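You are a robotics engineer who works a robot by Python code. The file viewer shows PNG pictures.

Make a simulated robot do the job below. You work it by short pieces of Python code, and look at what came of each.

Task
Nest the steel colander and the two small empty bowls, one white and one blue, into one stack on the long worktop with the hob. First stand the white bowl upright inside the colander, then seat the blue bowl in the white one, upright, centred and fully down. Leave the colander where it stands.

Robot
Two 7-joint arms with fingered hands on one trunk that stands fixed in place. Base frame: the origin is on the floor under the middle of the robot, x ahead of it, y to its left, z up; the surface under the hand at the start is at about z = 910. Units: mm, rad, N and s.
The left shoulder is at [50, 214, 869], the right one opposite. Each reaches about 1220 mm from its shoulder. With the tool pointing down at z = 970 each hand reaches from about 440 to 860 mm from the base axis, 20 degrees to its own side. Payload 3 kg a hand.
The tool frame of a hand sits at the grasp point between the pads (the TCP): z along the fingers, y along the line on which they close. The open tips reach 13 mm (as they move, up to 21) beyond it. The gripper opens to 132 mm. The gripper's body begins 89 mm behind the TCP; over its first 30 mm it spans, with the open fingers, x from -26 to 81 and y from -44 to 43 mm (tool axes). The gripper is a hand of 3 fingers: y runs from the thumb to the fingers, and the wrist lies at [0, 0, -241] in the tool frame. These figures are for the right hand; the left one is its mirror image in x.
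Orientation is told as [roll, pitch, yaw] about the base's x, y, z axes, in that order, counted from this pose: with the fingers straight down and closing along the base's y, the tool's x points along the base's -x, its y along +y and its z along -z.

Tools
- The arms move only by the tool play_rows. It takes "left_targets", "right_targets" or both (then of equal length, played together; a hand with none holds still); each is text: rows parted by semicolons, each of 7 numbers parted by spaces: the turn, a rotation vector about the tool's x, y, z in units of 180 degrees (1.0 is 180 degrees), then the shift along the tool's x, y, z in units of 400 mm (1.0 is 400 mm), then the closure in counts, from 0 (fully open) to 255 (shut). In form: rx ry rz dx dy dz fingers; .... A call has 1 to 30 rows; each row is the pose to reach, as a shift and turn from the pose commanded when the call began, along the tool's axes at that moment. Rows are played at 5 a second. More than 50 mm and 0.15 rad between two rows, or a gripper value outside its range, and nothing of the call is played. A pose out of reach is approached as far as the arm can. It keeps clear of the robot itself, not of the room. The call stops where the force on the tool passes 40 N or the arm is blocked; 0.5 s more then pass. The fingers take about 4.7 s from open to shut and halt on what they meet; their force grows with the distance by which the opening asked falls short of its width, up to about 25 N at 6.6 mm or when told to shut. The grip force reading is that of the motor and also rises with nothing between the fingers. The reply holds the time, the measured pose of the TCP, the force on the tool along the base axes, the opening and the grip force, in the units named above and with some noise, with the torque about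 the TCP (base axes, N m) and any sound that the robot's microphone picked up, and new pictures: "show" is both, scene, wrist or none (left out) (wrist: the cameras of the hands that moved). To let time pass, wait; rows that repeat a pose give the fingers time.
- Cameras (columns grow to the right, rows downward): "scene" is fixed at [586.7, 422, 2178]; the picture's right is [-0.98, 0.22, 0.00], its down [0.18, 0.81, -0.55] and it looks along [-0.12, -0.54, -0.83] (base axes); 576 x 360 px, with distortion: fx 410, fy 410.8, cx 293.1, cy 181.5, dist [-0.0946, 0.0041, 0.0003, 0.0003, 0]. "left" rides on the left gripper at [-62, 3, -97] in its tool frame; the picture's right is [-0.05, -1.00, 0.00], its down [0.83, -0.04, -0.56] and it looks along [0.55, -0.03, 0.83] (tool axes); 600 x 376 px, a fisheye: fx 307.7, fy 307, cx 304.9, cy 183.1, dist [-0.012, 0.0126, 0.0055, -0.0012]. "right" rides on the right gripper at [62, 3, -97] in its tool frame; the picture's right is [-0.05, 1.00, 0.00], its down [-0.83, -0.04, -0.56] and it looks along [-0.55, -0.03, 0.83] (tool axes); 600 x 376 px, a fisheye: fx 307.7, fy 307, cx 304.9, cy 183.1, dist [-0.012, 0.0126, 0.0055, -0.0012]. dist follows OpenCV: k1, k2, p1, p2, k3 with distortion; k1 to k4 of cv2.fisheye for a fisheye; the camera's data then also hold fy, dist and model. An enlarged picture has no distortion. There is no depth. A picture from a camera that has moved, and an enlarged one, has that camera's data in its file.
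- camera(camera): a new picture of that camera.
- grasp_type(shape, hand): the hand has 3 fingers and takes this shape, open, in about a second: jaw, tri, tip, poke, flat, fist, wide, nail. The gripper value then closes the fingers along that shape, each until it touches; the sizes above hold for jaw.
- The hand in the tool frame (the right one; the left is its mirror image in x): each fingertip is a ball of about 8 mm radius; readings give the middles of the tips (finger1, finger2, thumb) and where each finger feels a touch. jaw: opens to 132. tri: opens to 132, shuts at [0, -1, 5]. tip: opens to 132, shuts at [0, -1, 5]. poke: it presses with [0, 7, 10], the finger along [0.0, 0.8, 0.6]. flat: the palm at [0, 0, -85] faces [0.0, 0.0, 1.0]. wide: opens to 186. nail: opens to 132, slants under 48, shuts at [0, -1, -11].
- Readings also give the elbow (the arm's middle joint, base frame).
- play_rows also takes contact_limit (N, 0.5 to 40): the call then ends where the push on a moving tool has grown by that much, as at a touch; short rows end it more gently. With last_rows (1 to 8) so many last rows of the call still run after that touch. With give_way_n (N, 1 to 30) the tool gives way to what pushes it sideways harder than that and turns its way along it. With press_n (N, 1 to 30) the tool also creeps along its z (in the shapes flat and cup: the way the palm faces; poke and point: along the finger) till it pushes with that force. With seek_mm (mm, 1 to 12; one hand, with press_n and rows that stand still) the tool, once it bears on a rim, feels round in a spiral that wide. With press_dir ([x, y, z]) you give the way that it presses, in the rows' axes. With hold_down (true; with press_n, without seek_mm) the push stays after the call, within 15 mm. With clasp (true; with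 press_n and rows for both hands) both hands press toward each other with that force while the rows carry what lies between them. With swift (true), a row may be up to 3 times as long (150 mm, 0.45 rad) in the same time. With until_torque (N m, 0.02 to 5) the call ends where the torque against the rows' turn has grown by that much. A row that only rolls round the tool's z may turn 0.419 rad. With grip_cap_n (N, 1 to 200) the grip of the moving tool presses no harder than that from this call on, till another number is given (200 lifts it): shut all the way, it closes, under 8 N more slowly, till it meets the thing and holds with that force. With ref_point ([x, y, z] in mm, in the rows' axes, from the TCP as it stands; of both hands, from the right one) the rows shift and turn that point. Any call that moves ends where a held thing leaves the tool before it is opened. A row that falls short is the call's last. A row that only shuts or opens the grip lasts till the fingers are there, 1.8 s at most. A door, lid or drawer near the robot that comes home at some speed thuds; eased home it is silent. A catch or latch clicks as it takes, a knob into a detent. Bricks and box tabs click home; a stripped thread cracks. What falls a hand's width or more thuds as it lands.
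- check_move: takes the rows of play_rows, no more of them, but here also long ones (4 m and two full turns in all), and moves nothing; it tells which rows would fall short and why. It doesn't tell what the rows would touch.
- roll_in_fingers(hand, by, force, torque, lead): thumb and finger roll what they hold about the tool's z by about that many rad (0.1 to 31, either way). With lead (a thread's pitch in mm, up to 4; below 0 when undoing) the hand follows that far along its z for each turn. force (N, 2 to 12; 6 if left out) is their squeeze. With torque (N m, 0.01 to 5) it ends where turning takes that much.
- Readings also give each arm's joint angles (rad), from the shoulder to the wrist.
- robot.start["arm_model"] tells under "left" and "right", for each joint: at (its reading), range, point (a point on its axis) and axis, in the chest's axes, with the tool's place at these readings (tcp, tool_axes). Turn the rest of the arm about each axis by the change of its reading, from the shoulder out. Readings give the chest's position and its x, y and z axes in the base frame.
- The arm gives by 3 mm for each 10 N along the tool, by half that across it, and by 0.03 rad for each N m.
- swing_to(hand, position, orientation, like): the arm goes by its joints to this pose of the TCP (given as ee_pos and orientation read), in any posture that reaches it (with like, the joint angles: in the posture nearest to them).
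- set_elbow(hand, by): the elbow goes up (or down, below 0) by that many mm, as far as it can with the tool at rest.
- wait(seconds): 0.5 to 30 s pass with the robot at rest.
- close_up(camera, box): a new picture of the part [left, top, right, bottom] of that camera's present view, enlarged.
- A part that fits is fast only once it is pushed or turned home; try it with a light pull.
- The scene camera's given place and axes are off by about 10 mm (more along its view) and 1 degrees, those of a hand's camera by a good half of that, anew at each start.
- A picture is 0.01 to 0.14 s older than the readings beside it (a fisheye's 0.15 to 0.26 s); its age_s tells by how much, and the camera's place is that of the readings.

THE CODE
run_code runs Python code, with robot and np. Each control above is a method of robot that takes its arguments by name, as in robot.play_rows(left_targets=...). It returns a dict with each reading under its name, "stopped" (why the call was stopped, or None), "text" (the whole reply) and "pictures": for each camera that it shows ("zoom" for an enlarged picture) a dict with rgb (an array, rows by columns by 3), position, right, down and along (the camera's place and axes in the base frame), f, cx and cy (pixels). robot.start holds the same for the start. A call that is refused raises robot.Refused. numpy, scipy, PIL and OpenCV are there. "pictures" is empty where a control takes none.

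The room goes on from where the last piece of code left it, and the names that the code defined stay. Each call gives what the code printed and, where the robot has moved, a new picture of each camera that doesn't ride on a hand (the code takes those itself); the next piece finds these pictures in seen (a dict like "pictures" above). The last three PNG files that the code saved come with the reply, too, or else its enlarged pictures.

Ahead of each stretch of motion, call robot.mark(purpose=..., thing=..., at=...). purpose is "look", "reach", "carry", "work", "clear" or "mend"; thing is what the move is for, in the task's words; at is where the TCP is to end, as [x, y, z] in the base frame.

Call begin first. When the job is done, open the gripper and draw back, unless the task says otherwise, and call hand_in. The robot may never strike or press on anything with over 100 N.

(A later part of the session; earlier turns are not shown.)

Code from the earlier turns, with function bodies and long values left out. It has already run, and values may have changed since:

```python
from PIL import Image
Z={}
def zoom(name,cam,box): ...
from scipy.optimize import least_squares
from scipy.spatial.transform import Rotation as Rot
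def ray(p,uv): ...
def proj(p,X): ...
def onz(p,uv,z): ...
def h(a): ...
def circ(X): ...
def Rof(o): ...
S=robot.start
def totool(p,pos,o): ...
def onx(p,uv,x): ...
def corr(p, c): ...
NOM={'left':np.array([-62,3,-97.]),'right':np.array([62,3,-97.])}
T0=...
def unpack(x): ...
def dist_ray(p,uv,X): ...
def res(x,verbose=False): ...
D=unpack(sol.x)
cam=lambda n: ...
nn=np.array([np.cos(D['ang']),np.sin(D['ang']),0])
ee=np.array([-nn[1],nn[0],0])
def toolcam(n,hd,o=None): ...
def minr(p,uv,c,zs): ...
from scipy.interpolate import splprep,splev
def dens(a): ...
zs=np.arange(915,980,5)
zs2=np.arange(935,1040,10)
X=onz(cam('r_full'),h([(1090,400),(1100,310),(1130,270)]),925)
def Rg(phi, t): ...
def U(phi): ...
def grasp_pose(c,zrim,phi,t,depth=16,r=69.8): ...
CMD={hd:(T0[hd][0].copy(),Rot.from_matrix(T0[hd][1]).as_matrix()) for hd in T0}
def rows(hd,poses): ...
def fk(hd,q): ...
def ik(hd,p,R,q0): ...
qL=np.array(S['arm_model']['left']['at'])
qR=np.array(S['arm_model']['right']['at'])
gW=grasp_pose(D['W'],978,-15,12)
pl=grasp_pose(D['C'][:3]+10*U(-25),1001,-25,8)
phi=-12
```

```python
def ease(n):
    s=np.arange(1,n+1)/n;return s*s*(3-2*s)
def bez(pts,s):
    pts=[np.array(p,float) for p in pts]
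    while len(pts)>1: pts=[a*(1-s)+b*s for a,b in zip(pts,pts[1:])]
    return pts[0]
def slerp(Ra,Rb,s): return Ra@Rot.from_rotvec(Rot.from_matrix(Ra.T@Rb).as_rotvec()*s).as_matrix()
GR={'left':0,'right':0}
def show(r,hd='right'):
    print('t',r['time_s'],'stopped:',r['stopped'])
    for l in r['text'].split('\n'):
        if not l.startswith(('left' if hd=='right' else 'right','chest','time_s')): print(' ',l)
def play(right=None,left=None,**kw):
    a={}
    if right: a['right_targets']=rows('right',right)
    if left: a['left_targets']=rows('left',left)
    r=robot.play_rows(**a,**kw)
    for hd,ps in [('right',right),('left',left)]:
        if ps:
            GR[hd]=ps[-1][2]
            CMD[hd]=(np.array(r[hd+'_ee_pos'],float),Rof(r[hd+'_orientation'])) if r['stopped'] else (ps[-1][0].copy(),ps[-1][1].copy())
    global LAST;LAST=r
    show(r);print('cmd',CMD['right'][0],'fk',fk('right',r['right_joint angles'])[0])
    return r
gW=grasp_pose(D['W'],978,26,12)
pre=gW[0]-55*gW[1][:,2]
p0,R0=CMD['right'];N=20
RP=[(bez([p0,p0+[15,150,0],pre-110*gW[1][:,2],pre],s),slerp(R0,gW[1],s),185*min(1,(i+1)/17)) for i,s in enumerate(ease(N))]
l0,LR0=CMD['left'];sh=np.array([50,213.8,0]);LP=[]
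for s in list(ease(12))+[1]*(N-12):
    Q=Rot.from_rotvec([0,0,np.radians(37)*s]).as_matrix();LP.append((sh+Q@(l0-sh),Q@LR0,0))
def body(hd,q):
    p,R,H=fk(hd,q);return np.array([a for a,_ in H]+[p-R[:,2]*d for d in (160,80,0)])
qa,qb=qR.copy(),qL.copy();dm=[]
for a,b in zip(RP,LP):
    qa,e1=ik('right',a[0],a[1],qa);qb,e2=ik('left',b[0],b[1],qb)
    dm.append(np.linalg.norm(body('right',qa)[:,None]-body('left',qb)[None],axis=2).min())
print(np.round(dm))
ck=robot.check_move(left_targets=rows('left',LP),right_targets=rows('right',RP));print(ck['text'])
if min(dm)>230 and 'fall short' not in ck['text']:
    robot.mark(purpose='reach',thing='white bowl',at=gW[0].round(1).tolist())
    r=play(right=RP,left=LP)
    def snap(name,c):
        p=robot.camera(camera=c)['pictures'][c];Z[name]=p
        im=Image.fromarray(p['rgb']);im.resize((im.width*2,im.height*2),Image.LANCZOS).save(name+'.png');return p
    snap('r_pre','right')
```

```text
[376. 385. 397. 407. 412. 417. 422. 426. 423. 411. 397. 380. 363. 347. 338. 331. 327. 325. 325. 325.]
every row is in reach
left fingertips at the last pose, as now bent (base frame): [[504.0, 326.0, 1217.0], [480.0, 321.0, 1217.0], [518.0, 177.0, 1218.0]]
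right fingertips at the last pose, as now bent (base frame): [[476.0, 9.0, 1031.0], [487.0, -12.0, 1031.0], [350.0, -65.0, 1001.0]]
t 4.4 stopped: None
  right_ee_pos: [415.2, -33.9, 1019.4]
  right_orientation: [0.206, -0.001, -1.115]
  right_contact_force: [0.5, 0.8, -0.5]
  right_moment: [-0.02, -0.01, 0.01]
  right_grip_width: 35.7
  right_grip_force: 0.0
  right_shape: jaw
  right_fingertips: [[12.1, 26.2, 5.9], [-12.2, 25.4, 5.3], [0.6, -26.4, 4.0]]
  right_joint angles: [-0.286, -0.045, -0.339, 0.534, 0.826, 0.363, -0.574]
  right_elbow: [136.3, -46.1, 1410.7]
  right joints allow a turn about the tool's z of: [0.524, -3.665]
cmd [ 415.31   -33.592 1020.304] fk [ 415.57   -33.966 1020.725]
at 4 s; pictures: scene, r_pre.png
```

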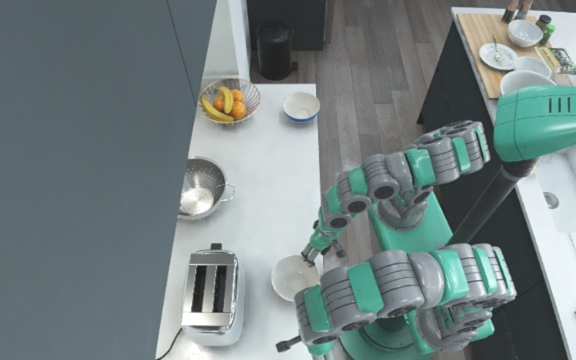

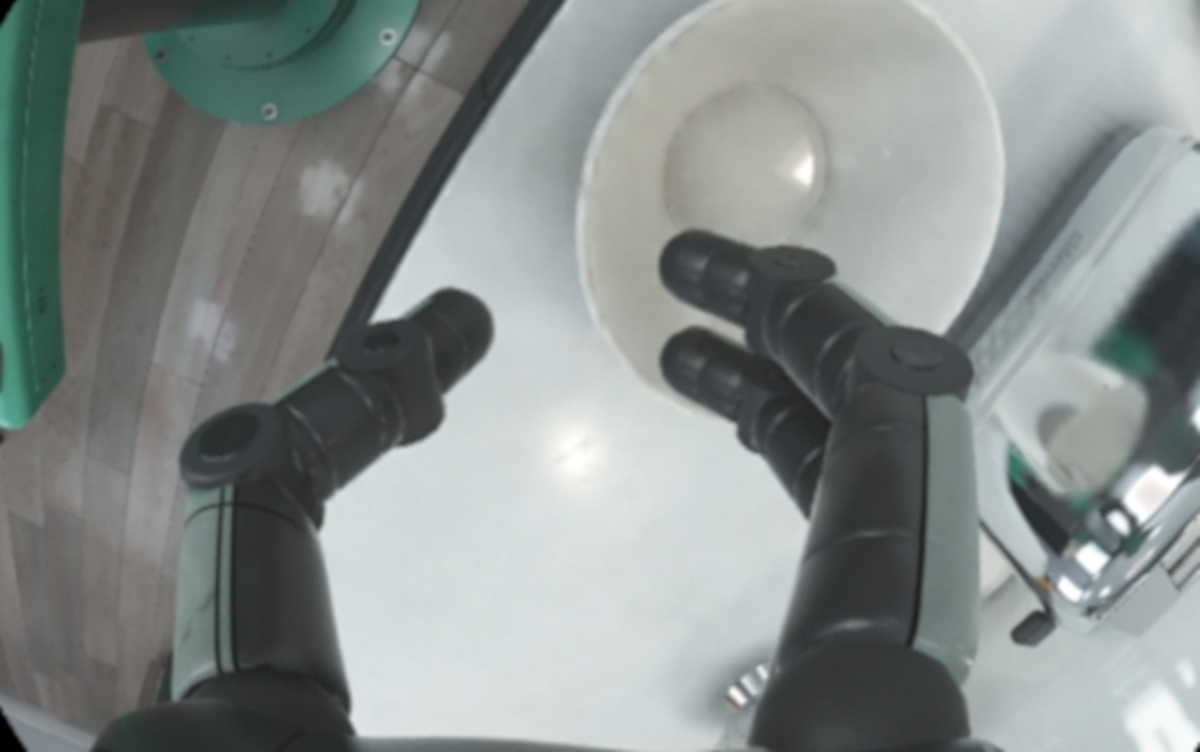

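```python
o=LAST['right_orientation']
tc=toolcam('r_pre','right',o)
print('finger',onx(tc,h([(917,355),(790,262)]),22),onx(tc,h([(695,264)]),12.3),onx(tc,h([(692,358)]),-12.3))
print('thumb',onx(tc,h([(228,438),(380,341)]),10.5),onx(tc,h([(455,327)]),0))
W_r=h([(705,0),(640,62),(597,130),(577,210),(585,290),(620,360),(680,405),(965,315),(995,240),(1003,170),(987,90),(950,30),(915,0)])
for z in [974,978,982]: print(z,circ(onz(cam('r_pre'),W_r,z)))
zoom('s_blue2','scene',[256,78,352,138])
zoom('s_pre','scene',[250,200,390,300])
snap('l_pre','left');
```

```text
finger [[ 22.     49.525 -46.115]
 [ 22.     39.174 -16.491]] [[12.3   25.691  4.95 ]] [[-12.3    25.844   7.899]]
thumb [[ 10.5   -52.14  -45.03 ]
 [ 10.5   -33.46  -17.337]] [[ -0.    -25.917   5.105]]
974 [492.5   2.7  76.1   1.3]
978 [489.5   3.1  74.1   1.3]
982 [486.6   3.5  72.1   1.2]
s_blue2 (358, 576, 3) {'position': array([ 586.7,  422. , 2178. ]), 'right': array([-0.975,  0.221,  0.   ]), 'down': array([ 0.184,  0.813, -0.552]), 'along': array([-0.122, -0.538, -0.834]), 'f': 2420.6, 'cx': 222.9, 'cy': 614.9, 'age_s': 0.032}
s_pre (358, 576, 3) {'position': array([ 586.7,  422. , 2178. ]), 'right': array([-0.975,  0.221,  0.   ]), 'down': array([ 0.184,  0.813, -0.552]), 'along': array([-0.122, -0.538, -0.834]), 'f': 1450.2, 'cx': 191.3, 'cy': -65.5, 'age_s': 0.032}
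at 4 s; pictures: s_blue2.png, s_pre.png, l_pre.png
```

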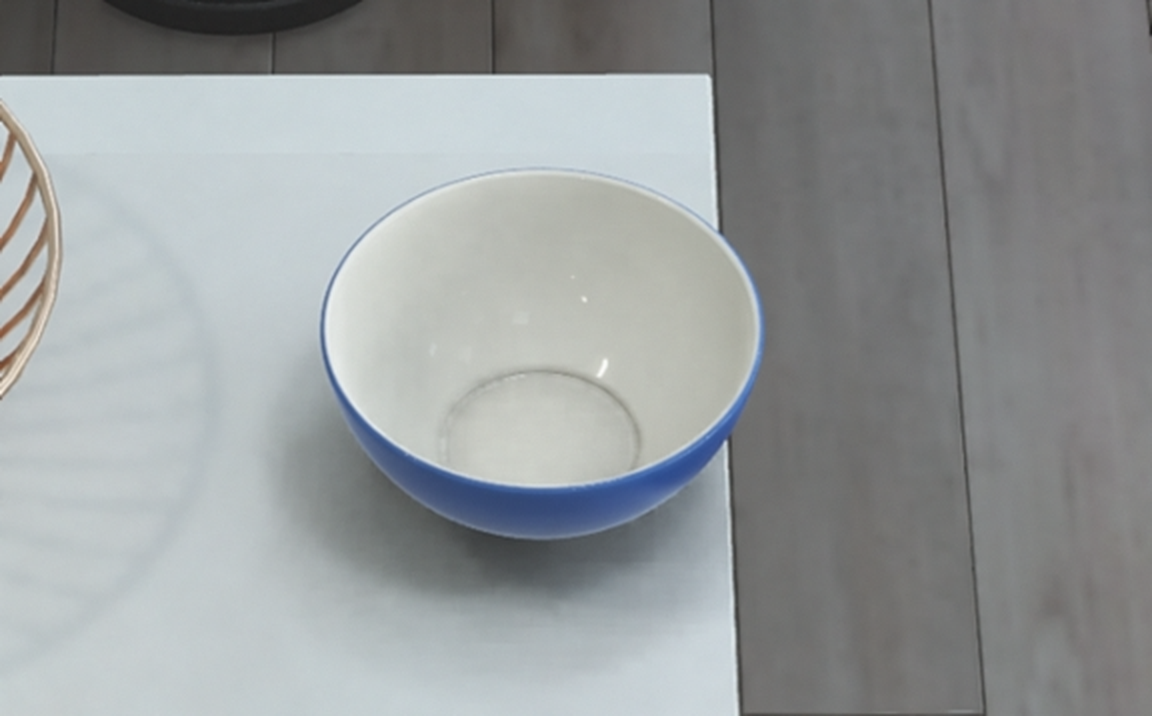

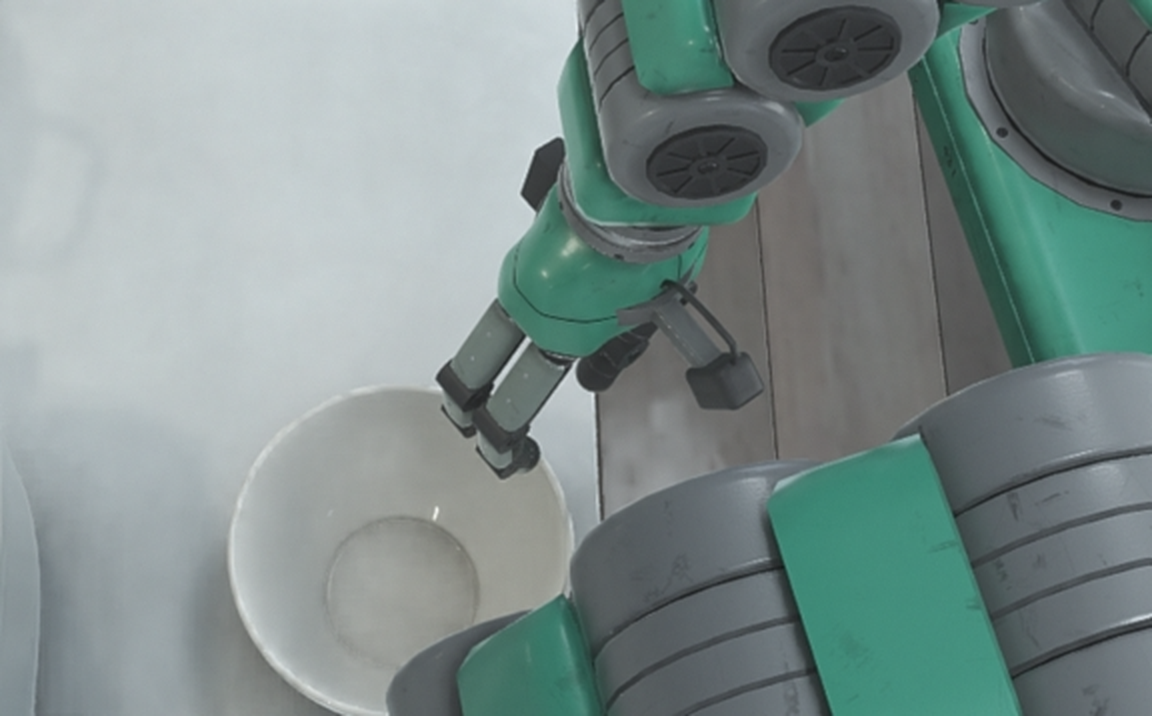

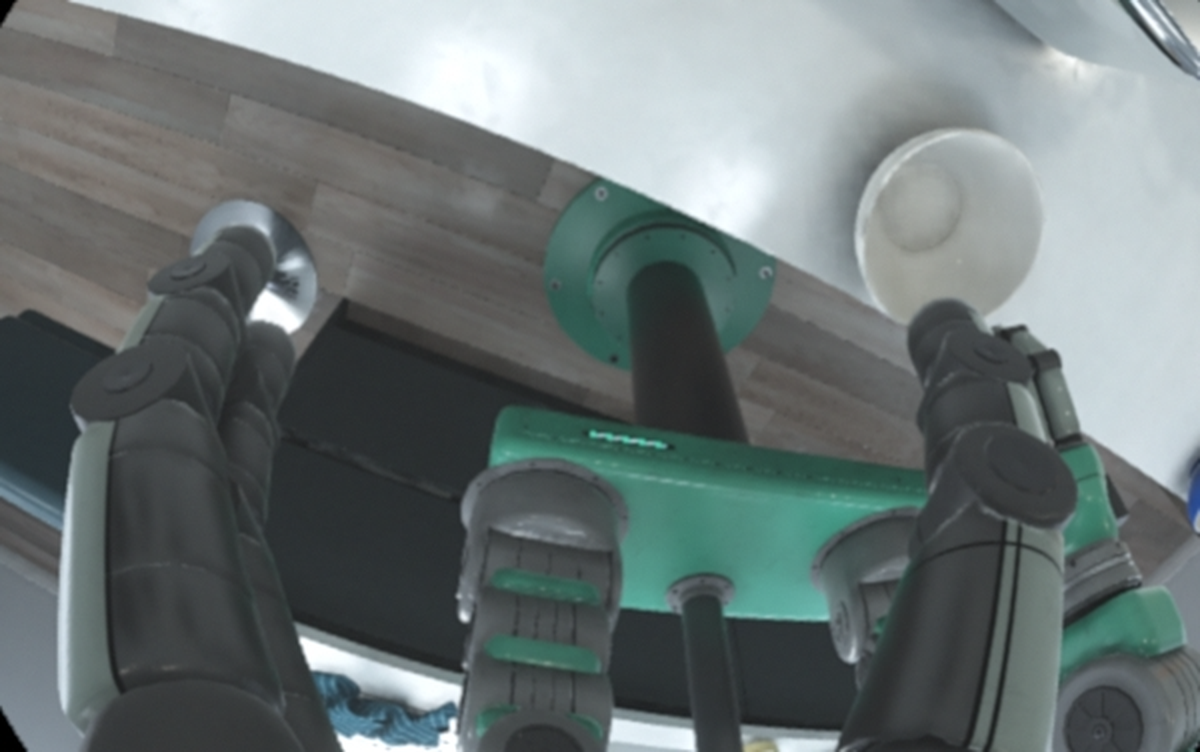

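```python
gW=(np.array([489.1,2.6,972.5]),Rg(26,0))
robot.mark(purpose='reach',thing='white bowl',at=gW[0].tolist())
r=robot.grasp_type(shape='wide',hand='right');show(r)
p0,R0=CMD['right']
RP=[(bez([p0,[gW[0][0],gW[0][1],1022],gW[0]+[0,0,25],gW[0]],s),slerp(R0,gW[1],min(1,s*1.25)),0) for s in ease(9)]
ck=robot.check_move(right_targets=rows('right',RP));print(ck['text'])
if 'fall short' not in ck['text'] and r['right_grip_width']>180:
    r=play(right=RP)
    snap('r_g1','right')
    zoom('s_g1','scene',[250,225,360,315])
```

```text
t 5.3 stopped: None
  right_ee_pos: [415.2, -34.2, 1019.5]
  right_orientation: [0.208, -0.001, -1.115]
  right_contact_force: [-0.2, 0.4, 0.6]
  right_moment: [0.0, 0.04, -0.04]
  right_grip_width: 151.6
  right_grip_force: 0.0
  right_shape: wide
  right_fingertips: [[12.4, 100.3, -11.1], [-11.8, 99.4, -11.4], [-0.8, -97.8, -10.8]]
  right_joint angles: [-0.286, -0.045, -0.339, 0.534, 0.824, 0.363, -0.574]
  right_elbow: [137.2, -48.4, 1409.6]
every row is in reach
right fingertips at the last pose, as now bent (base frame): [[576.0, 58.0, 984.0], [586.0, 37.0, 984.0], [399.0, -41.0, 985.0]]
at 5 s; pictures: scene
```

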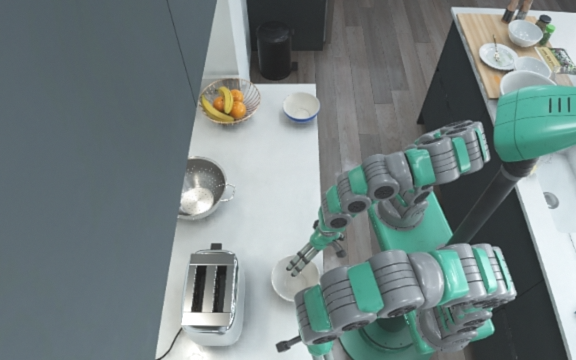

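```python
r=play(right=RP)
snap('r_g1','right')
zoom('s_g1','scene',[250,225,360,315])
tc=toolcam('r_g1','right',LAST['right_orientation'])
```

```text
t 7.6 stopped: None
  right_ee_pos: [488.9, 2.8, 971.7]
  right_orientation: [0.001, 0.001, -1.117]
  right_contact_force: [-0.3, 0.4, 0.0]
  right_moment: [0.02, -0.02, 0.01]
  right_grip_width: 185.8
  right_grip_force: 0.0
  right_shape: wide
  right_fingertips: [[11.8, 101.7, -12.6], [-11.9, 101.6, -12.6], [-0.4, -101.7, -15.0]]
  right_joint angles: [-0.091, 0.068, -0.4, 0.412, 0.813, 0.438, -0.419]
  right_elbow: [260.7, -3.6, 1364.0]
  right joints allow a turn about the tool's z of: [3.491, -3.316]
cmd [489.1   2.6 972.5] fk [489.094   2.513 972.017]
s_g1 (358, 576, 3) {'position': array([ 586.7,  422. , 2178. ]), 'right': array([-0.975,  0.221,  0.   ]), 'down': array([ 0.184,  0.813, -0.552]), 'along': array([-0.122, -0.538, -0.834]), 'f': 1607.4, 'cx': 240.7, 'cy': -170.4, 'age_s': 0.038}
at 8 s; pictures: scene, r_g1.png, s_g1.png
```

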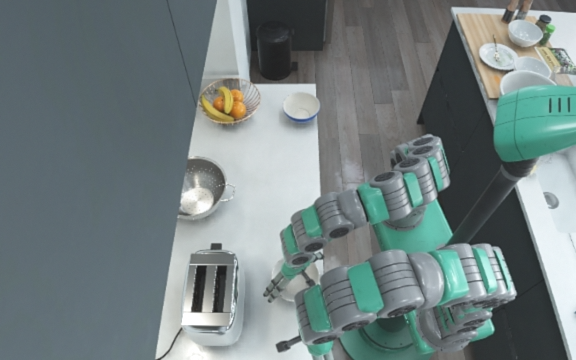

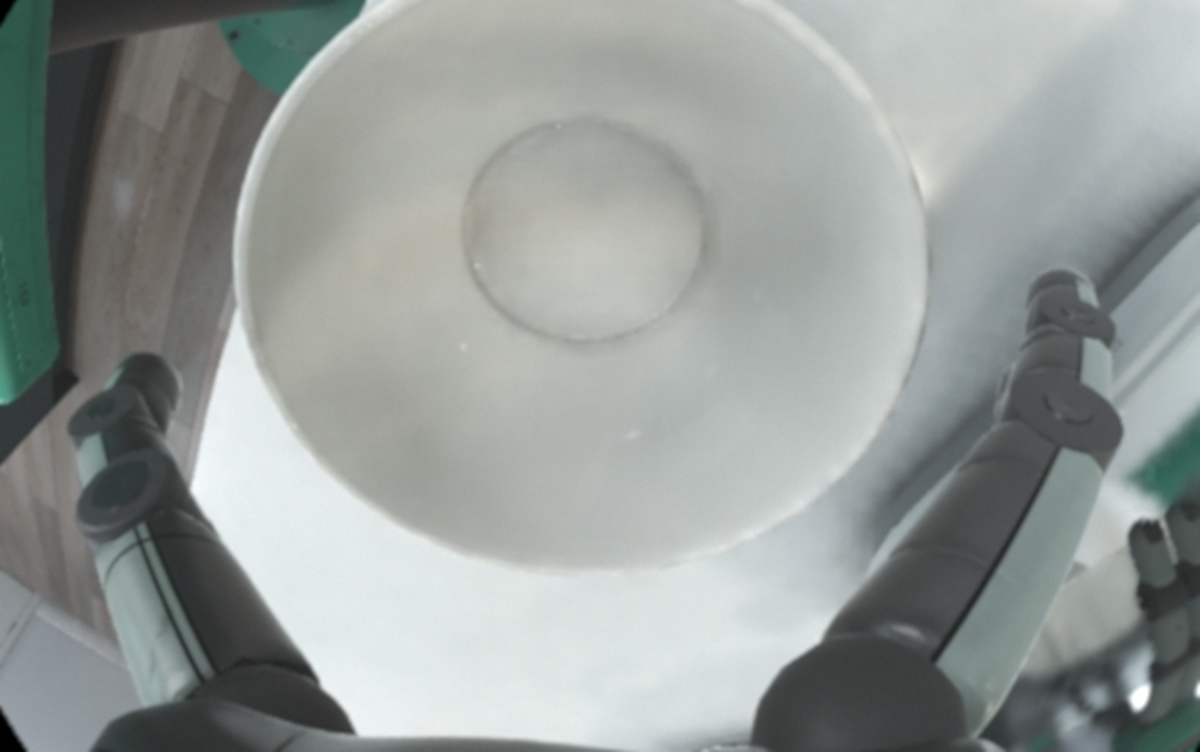

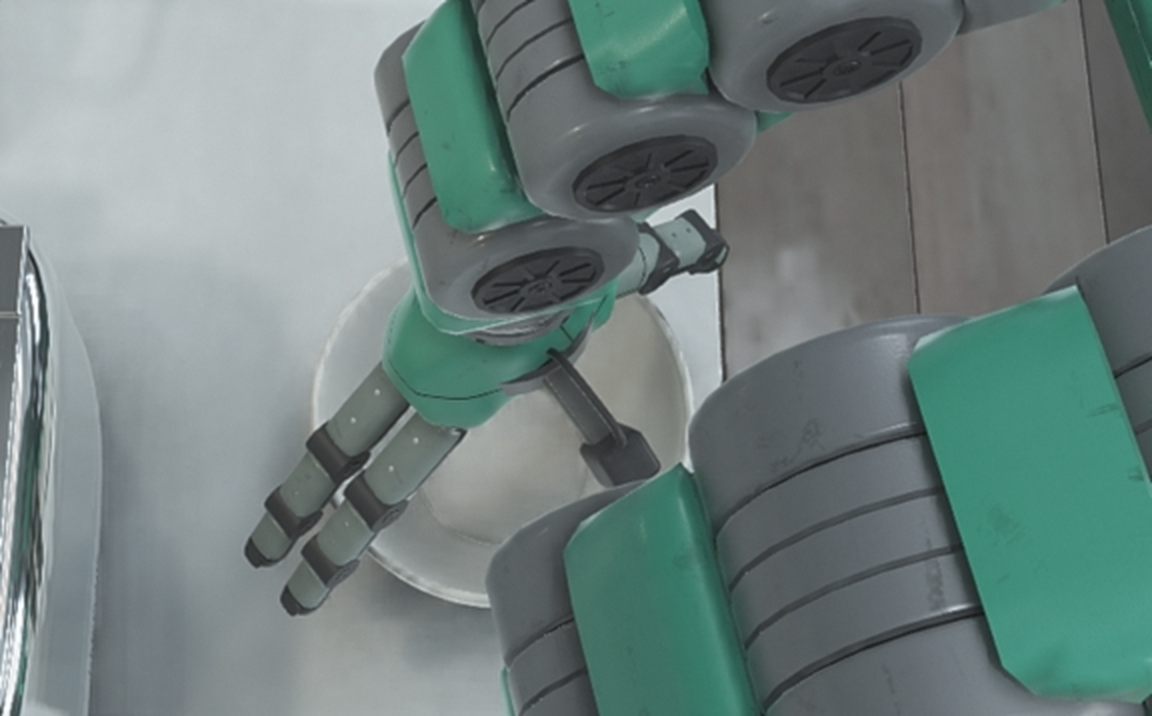

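```python
W_g=h([(385,0),(310,65),(255,155),(233,260),(250,350),(300,438),(390,520),(500,565),(610,573),(720,553),(830,487),(900,395),(929,270),(912,165),(860,80),(775,0)])
Wb_g=h([(464,230),(500,148),(585,118),(670,155),(706,232),(670,308),(585,342),(500,310)])
for z in [-10,-8,-6,-4,-2]: print(z,circ(onz(tc,W_g,z)))
for z in [46,50,54]: print(z,circ(onz(tc,Wb_g,z)))
print('finger',onx(tc,h([(1069,402),(1078,313)]),22),'thumb',onx(tc,h([(120,490),(100,410)]),10.5))
```

```text
-10 [ 2.9  1.1 70.5  0.3]
-8 [ 1.7  0.8 72.   0.3]
-6 [ 0.5  0.6 73.4  0.3]
-4 [-0.7  0.4 74.8  0.4]
-2 [-2.   0.2 76.3  0.4]
46 [ 2.5  0.3 32.8  0.3]
50 [ 0.9 -0.  33.7  0.3]
54 [-0.6 -0.3 34.5  0.3]
finger [[ 22.     67.676 -58.308]
 [ 22.     87.09  -35.334]] thumb [[ 10.5   -68.005 -58.688]
 [ 10.5   -91.914 -37.679]]
at 8 s; pictures: none, as the robot has not moved
```

```python
gW=(gW[0]+[0,0,-2.5],gW[1])
robot.mark(purpose='reach',thing='white bowl',at=gW[0].tolist())
r=play(right=[(gW[0],gW[1],255)]*6,grip_cap_n=14)
snap('r_g2','right');
```

```text
t 9.3 stopped: None
  right_ee_pos: [489.0, 2.8, 969.9]
  right_orientation: [0.002, 0.001, -1.117]
  right_contact_force: [1.5, 0.5, 1.7]
  right_mean force: [0.04, 0.17, 0.39]
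  right_moment: [0.05, -0.09, 0.03]
  right_grip_width: 150.6
  right_grip_force: 10.0
  right_shape: wide
  right_fingertips: [[12.2, 79.9, 0.9], [-12.3, 81.4, 0.9], [-0.4, -84.8, -1.7]]
  right_touch: [[9.9, 72.9, -7.0], [-10.9, 71.8, -7.2], [-1.0, -75.7, -7.6]]
  right_joint angles: [-0.093, 0.068, -0.4, 0.412, 0.813, 0.436, -0.421]
  right_elbow: [263.5, -3.7, 1367.4]
  right joints allow a turn about the tool's z of: [3.491, -3.316]
cmd [489.1   2.6 970. ] fk [490.479   3.456 972.266]
at 9 s; pictures: scene, r_g2.png
```

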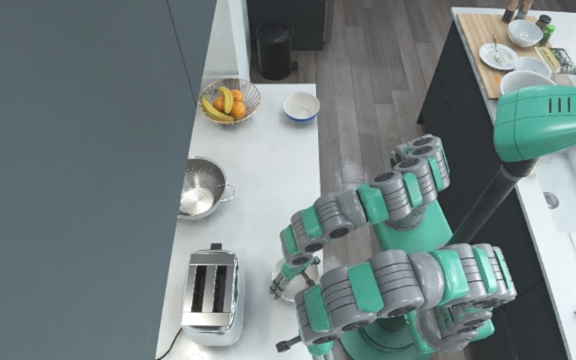

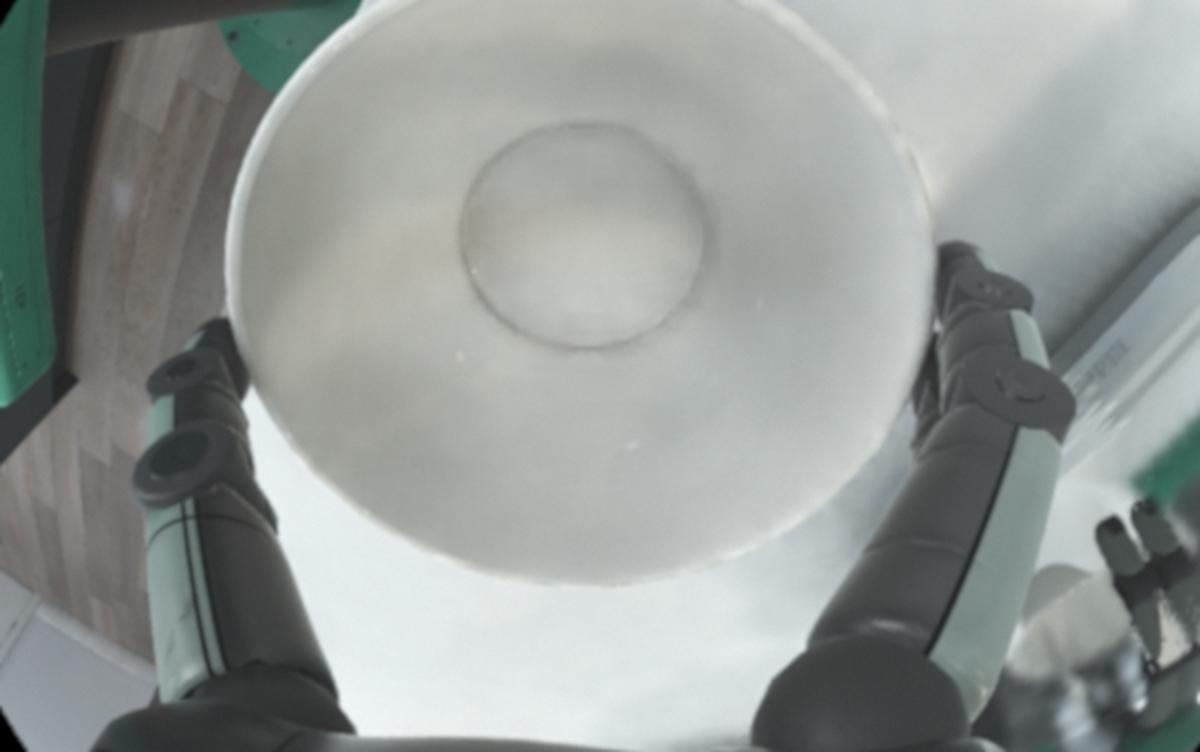

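```python
placeW=np.array([766.2,-360.1,994.])
robot.mark(purpose='carry',thing='white bowl',at=placeW.tolist())
r=play(right=[(gW[0]+[0,0,dz],gW[1],255) for dz in [0,2,7,14,21,25]])
snap('r_g3','right');
```

```text
t 11.0 stopped: stopped in row 6 (right hand): the held thing left the tool; the commanded pose is now the measured one
  right_ee_pos: [488.4, 3.4, 994.5]
  right_orientation: [0.001, 0.001, -1.117]
  right_contact_force: [-0.6, -0.4, 0.1]
  right_moment: [0.01, 0.02, 0.0]
  right_grip_width: 123.0
  right_grip_force: 0.0
  right_shape: wide
  right_fingertips: [[11.5, 61.8, 7.9], [-11.8, 62.7, 7.3], [0.3, -64.2, 6.6]]
  right_joint angles: [-0.066, 0.061, -0.396, 0.396, 0.792, 0.459, -0.4]
  right_elbow: [254.6, -9.9, 1375.6]
  right joints allow a turn about the tool's z of: [3.491, -3.316]
  stopped in row 6 (right hand): the held thing left the tool; the commanded pose is now the measured one
cmd [488.4   3.4 994.5] fk [489.984   3.884 994.998]
at 12 s; pictures: scene, r_g3.png
```

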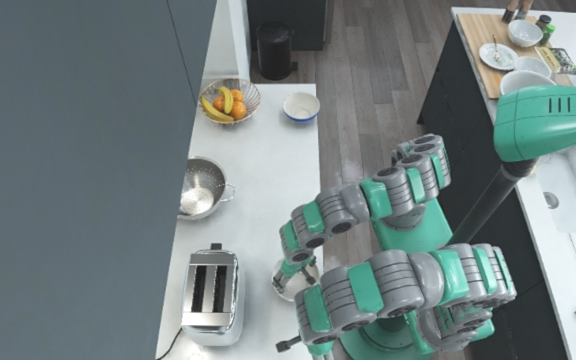

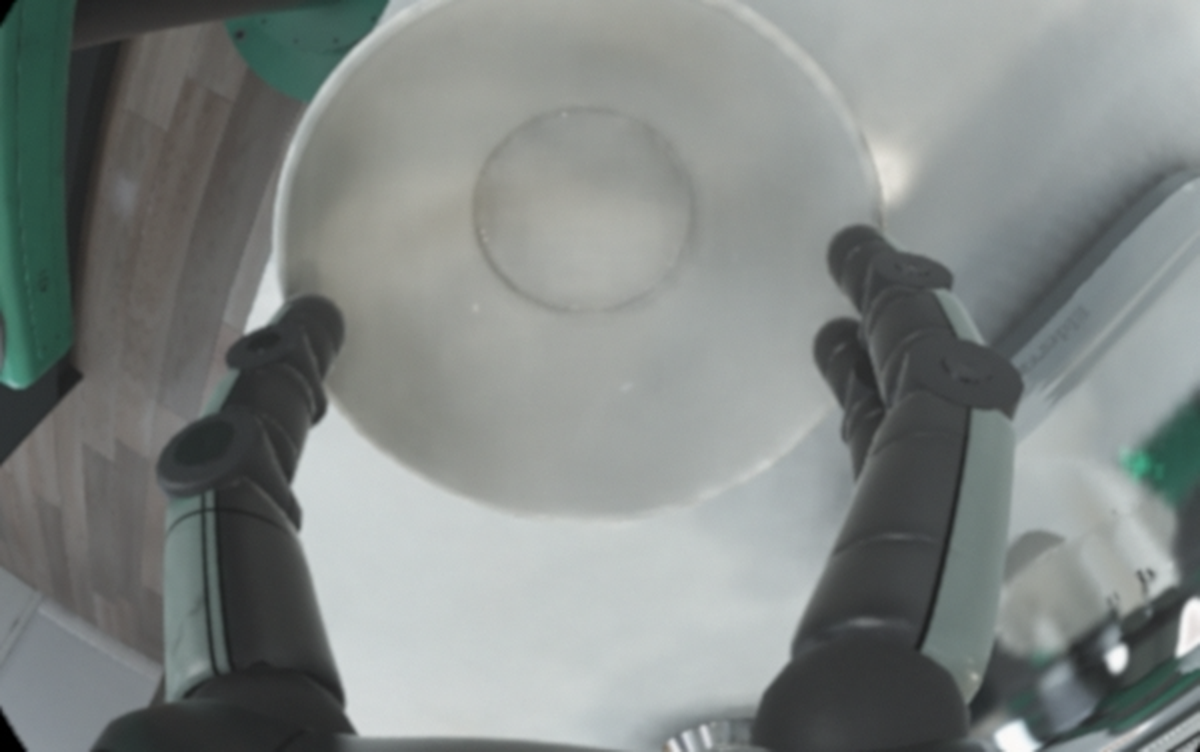

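```python
o=LAST['right_orientation']
tc2=toolcam('r_g2','right',o);tc3=toolcam('r_g3','right',o)
print('grip: finger',onx(tc2,h([(1020,383),(993,289)]),22),'thumb',onx(tc2,h([(180,453),(179,372)]),10.5))
print('now: finger',onx(tc3,h([(966,367),(910,268)]),22),'thumb',onx(tc3,h([(205,445),(264,344)]),10.5))
W_3=h([(425,0),(345,55),(293,135),(273,230),(285,290),(330,397),(400,463),(490,505),(595,520),(700,503),(790,450),(881,200),(860,115),(800,40),(735,0)])
for z in [976,978]: print(z,circ(onz(cam('r_g3'),W_3,z)))
print(LAST['text'])
zoom('r_f3','right',[390,95,510,215]);zoom('r_t3','right',[90,125,200,235]);zoom('s_g3','scene',[250,250,346,310]);
```

```text
grip: finger [[ 22.     62.112 -53.921]
 [ 22.     73.431 -27.441]] thumb [[ 10.5   -60.188 -49.186]
 [ 10.5   -77.412 -24.966]]
now: finger [[ 22.     55.376 -49.507]
 [ 22.     60.298 -19.215]] thumb [[ 10.5   -56.309 -46.923]
 [ 10.5   -60.659 -15.819]]
976 [489.7   1.9  75.5   0.7]
978 [489.4   2.9  74.3   0.7]
time_s: 11.0
left_ee_pos: [504.5, 248.6, 1222.0]
left_orientation: [-0.004, 0.0, 0.176]
left_contact_force: [-0.2, -0.6, -0.1]
left_moment: [0.01, -0.02, 0.03]
left_grip_width: 132.1
left_grip_force: 0.1
left_shape: jaw
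left_fingertips: [[-12.5, 73.8, 4.3], [12.1, 73.9, 4.8], [-0.7, -74.8, 3.6]]
left_joint angles: [-0.063, 0.065, 0.072, 0.251, -0.148, 0.646, 1.726]
left_elbow: [253.4, 243.4, 1492.7]
right_ee_pos: [488.4, 3.4, 994.5]
right_orientation: [0.001, 0.001, -1.117]
right_contact_force: [-0.6, -0.4, 0.1]
right_moment: [0.01, 0.02, 0.0]
right_grip_width: 123.0
right_grip_force: 0.0
right_shape: wide
right_fingertips: [[11.5, 61.8, 7.9], [-11.8, 62.7, 7.3], [0.3, -64.2, 6.6]]
right_joint angles: [-0.066, 0.061, -0.396, 0.396, 0.792, 0.459, -0.4]
right_elbow: [254.6, -9.9, 1375.6]
right joints allow a turn about the tool's z of: [3.491, -3.316]
chest position: [-0.1, 0.4, 954.1]
chest axes: [[1.0, 0.0, 0.0], [0.0, 1.0, 0.0], [0.0, 0.0, 1.0]]
stopped in row 6 (right hand): the held thing left the tool; the commanded pose is now the measured one
r_f3 (600, 600, 3) {'position': array([ 465.1,   60.1, 1091.2]), 'right': array([0.921, 0.39 , 0.001]), 'down': array([ 0.324, -0.766,  0.554]), 'along': array([ 0.217, -0.51 , -0.832]), 'f': 1127.6, 'cx': -321.6, 'cy': 428.5, 'age_s': 0.194}
r_t3 (600, 600, 3) {'position': array([ 465.1,   60. , 1091.2]), 'right': array([0.921, 0.39 , 0.001]), 'down': array([ 0.324, -0.766,  0.554]), 'along': array([ 0.217, -0.51 , -0.832]), 'f': 1200.1, 'cx': 1026.1, 'cy': 315.1, 'age_s': 0.212}
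s_g3 (358, 576, 3) {'position': array([ 586.7,  422. , 2178. ]), 'right': array([-0.975,  0.221,  0.   ]), 'down': array([ 0.184,  0.813, -0.552]), 'along': array([-0.122, -0.538, -0.834]), 'f': 2403.0, 'cx': 258.9, 'cy': -401.5, 'age_s': 0.054}
at 15 s; pictures: r_f3.png, r_t3.png, s_g3.png
```

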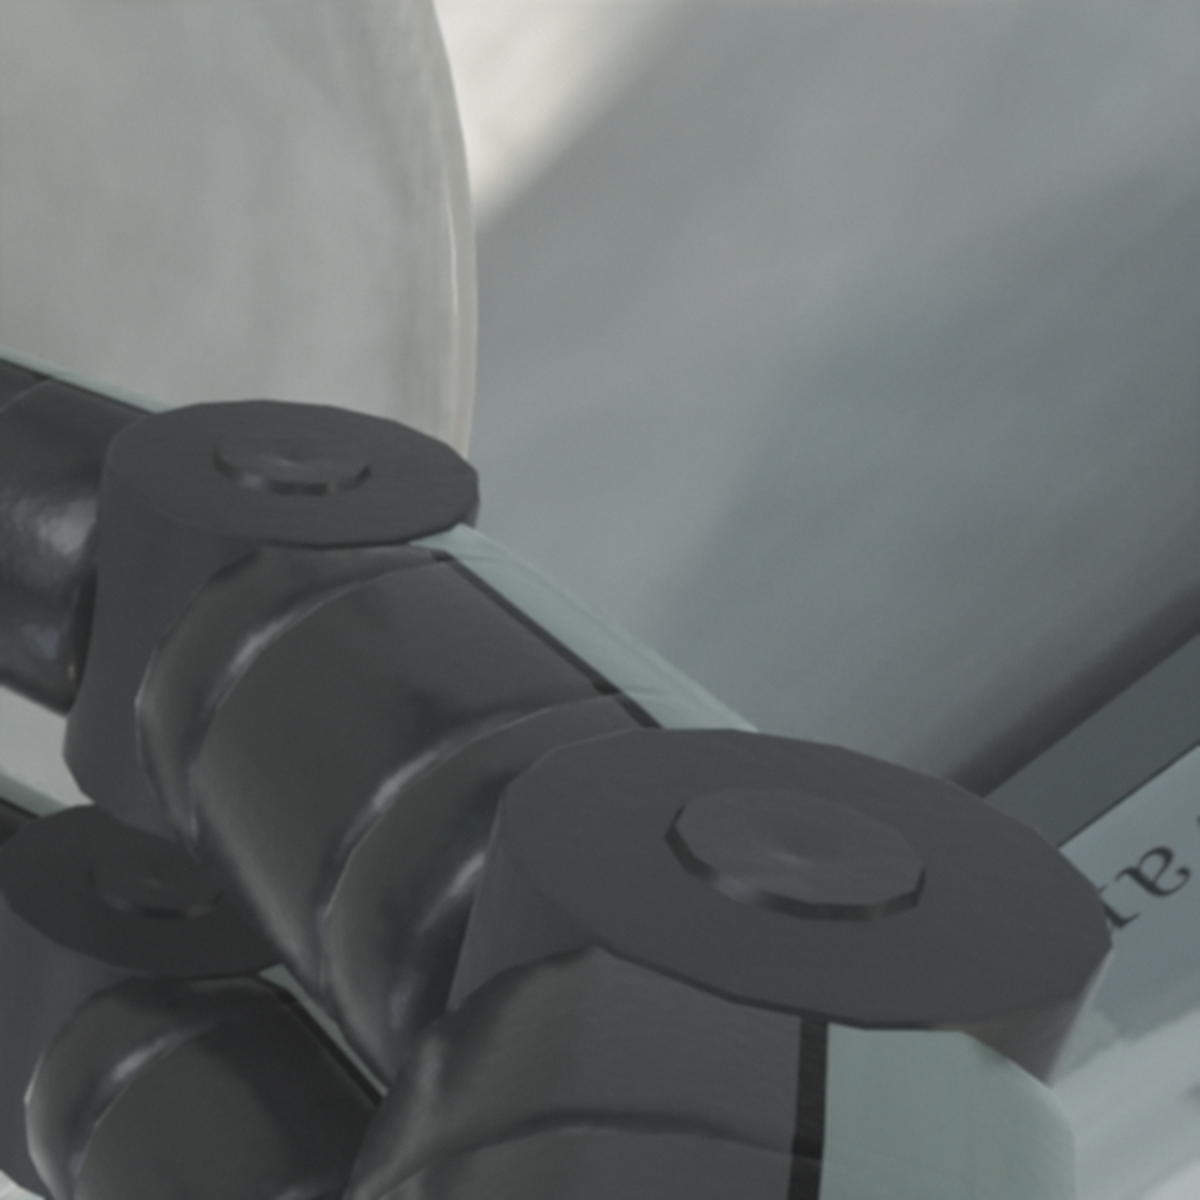

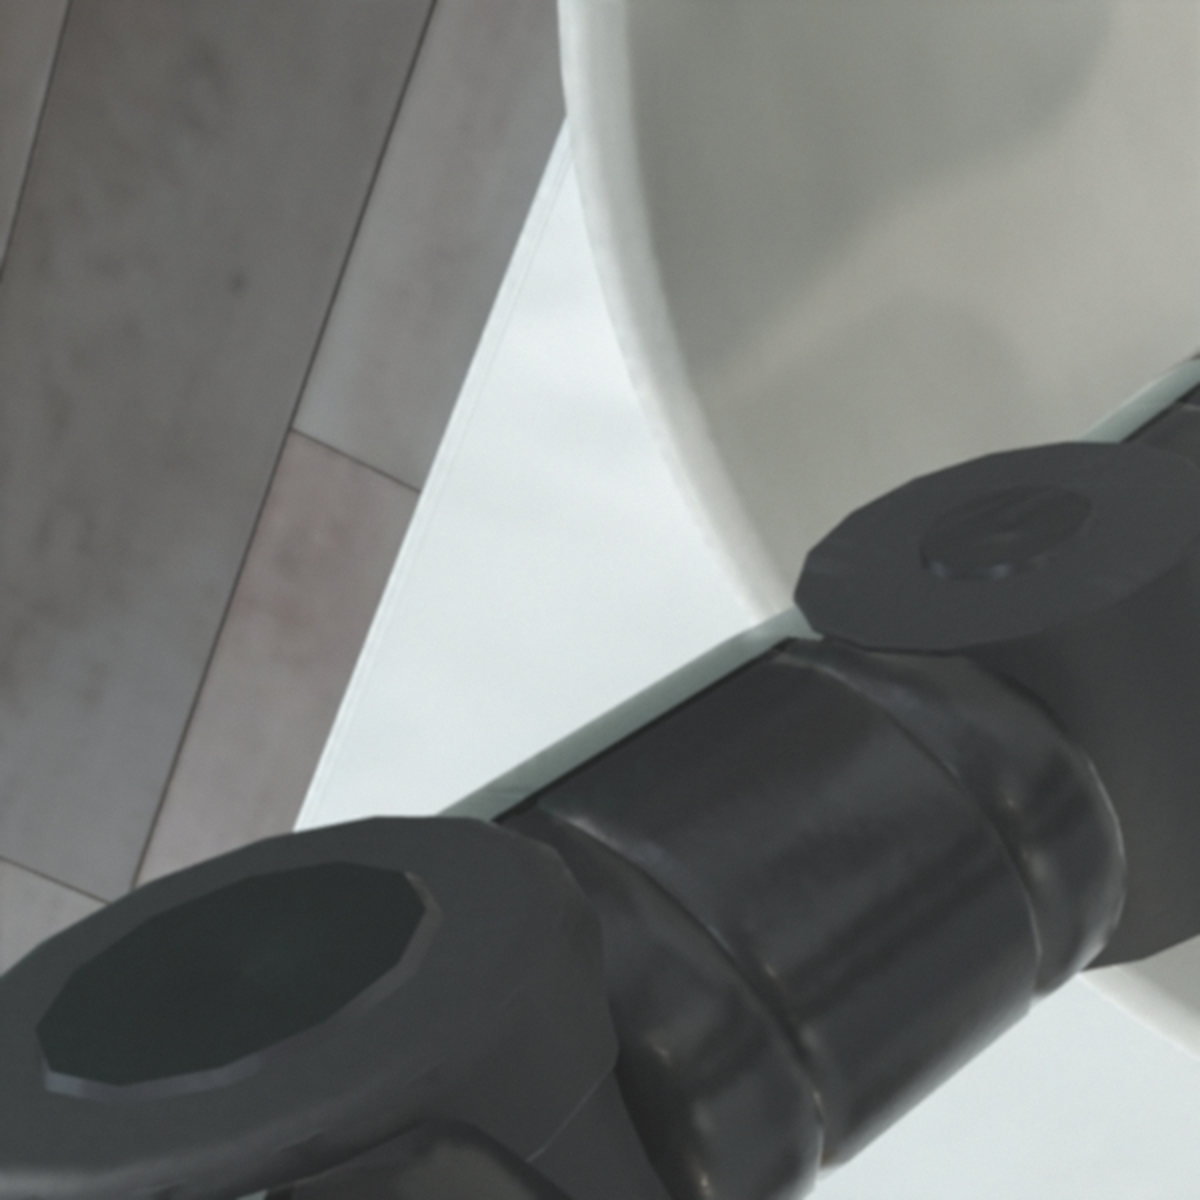

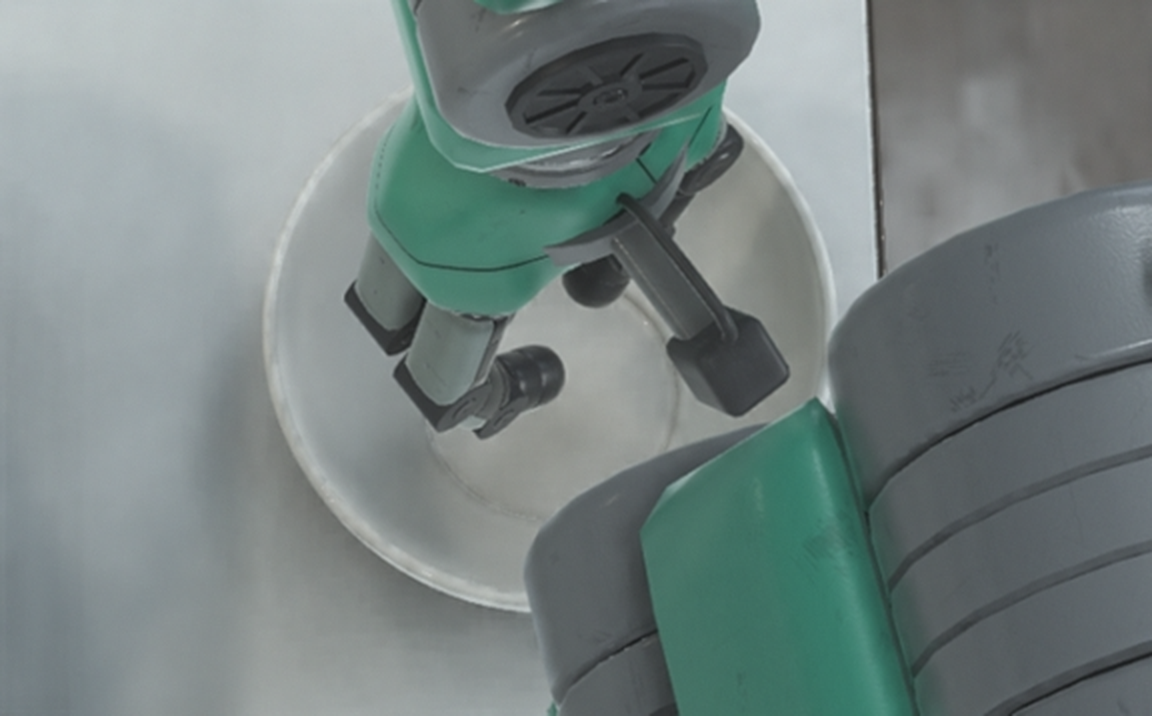

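```python
cnt=lambda w:255*(1-w/186)
gW=(np.array([489.2,2.7,973.5]),Rg(26,0))
robot.mark(purpose='mend',thing='white bowl',at=gW[0].tolist())
p0,R0=CMD['right']
RP=[(p0+(gW[0]-p0)*s,slerp(R0,gW[1],s),cnt(96)) for s in ease(8)]+[(*gW,cnt(w)) for w in (102,106,110)]
r=play(right=RP,grip_cap_n=200)
snap('r_g4','right');
```

```text
t 21.9 stopped: None
  right_ee_pos: [489.0, 2.2, 975.5]
  right_orientation: [-0.007, 0.0, -1.116]
  right_contact_force: [-2.2, -0.4, 3.2]
  right_mean force: [-2.31, -1.41, 3.34]
  right_moment: [0.04, 0.01, 0.0]
  right_grip_width: 106.2
  right_grip_force: 0.0
  right_shape: wide
  right_fingertips: [[12.1, 61.9, 4.4], [-12.2, 63.0, 6.0], [0.4, -56.0, 5.2]]
  right_touch: [[16.3, 69.7, 6.0], [-16.5, 70.1, 6.1], [5.2, -63.8, 6.6]]
  right_joint angles: [-0.087, 0.068, -0.394, 0.408, 0.798, 0.442, -0.412]
  right_elbow: [262.4, -8.5, 1367.0]
  right joints allow a turn about the tool's z of: [3.491, -3.316]
cmd [489.2   2.7 973.5] fk [490.101   2.339 977.124]
at 22 s; pictures: scene, r_g4.png
```

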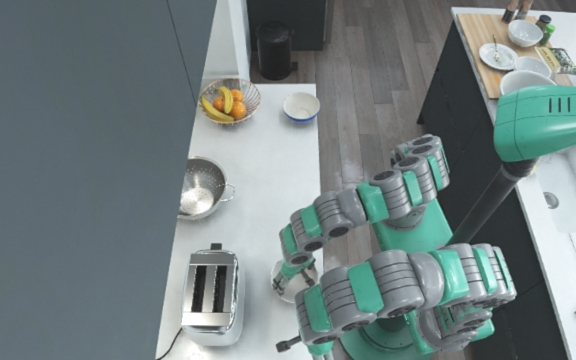

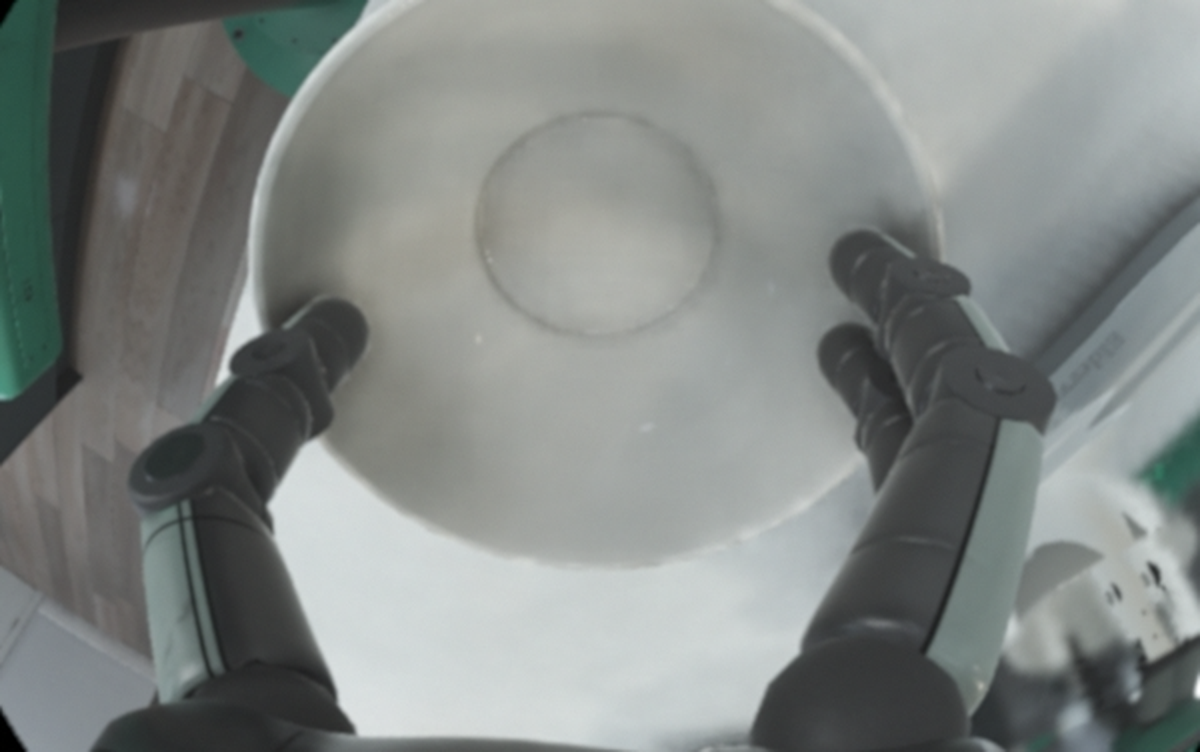

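```python
robot.mark(purpose='carry',thing='white bowl',at=placeW.tolist())
g=GR['right']
r=play(right=[(gW[0]+[0,0,dz],gW[1],g) for dz in [2,5,9,13,15,15,15,15]])
snap('r_g5','right');
```

```text
t 24.1 stopped: None
  right_ee_pos: [489.2, 2.6, 989.6]
  right_orientation: [-0.002, -0.001, -1.118]
  right_contact_force: [1.8, 0.1, 2.8]
  right_mean force: [0.22, 0.42, 2.11]
  right_moment: [-0.02, 0.08, 0.0]
  right_grip_width: 122.4
  right_grip_force: 0.0
  right_shape: wide
  right_fingertips: [[12.2, 75.9, 4.2], [-11.1, 63.1, 5.2], [0.6, -67.3, 3.9]]
  right_touch: [[11.9, 76.0, 10.8], -, [-0.4, -67.5, 11.6]]
  right_joint angles: [-0.075, 0.063, -0.393, 0.4, 0.787, 0.454, -0.401]
  right_elbow: [258.0, -10.2, 1371.8]
  right joints allow a turn about the tool's z of: [3.491, -3.316]
cmd [489.2   2.7 988.5] fk [489.336   2.659 990.196]
at 24 s; pictures: scene, r_g5.png
```

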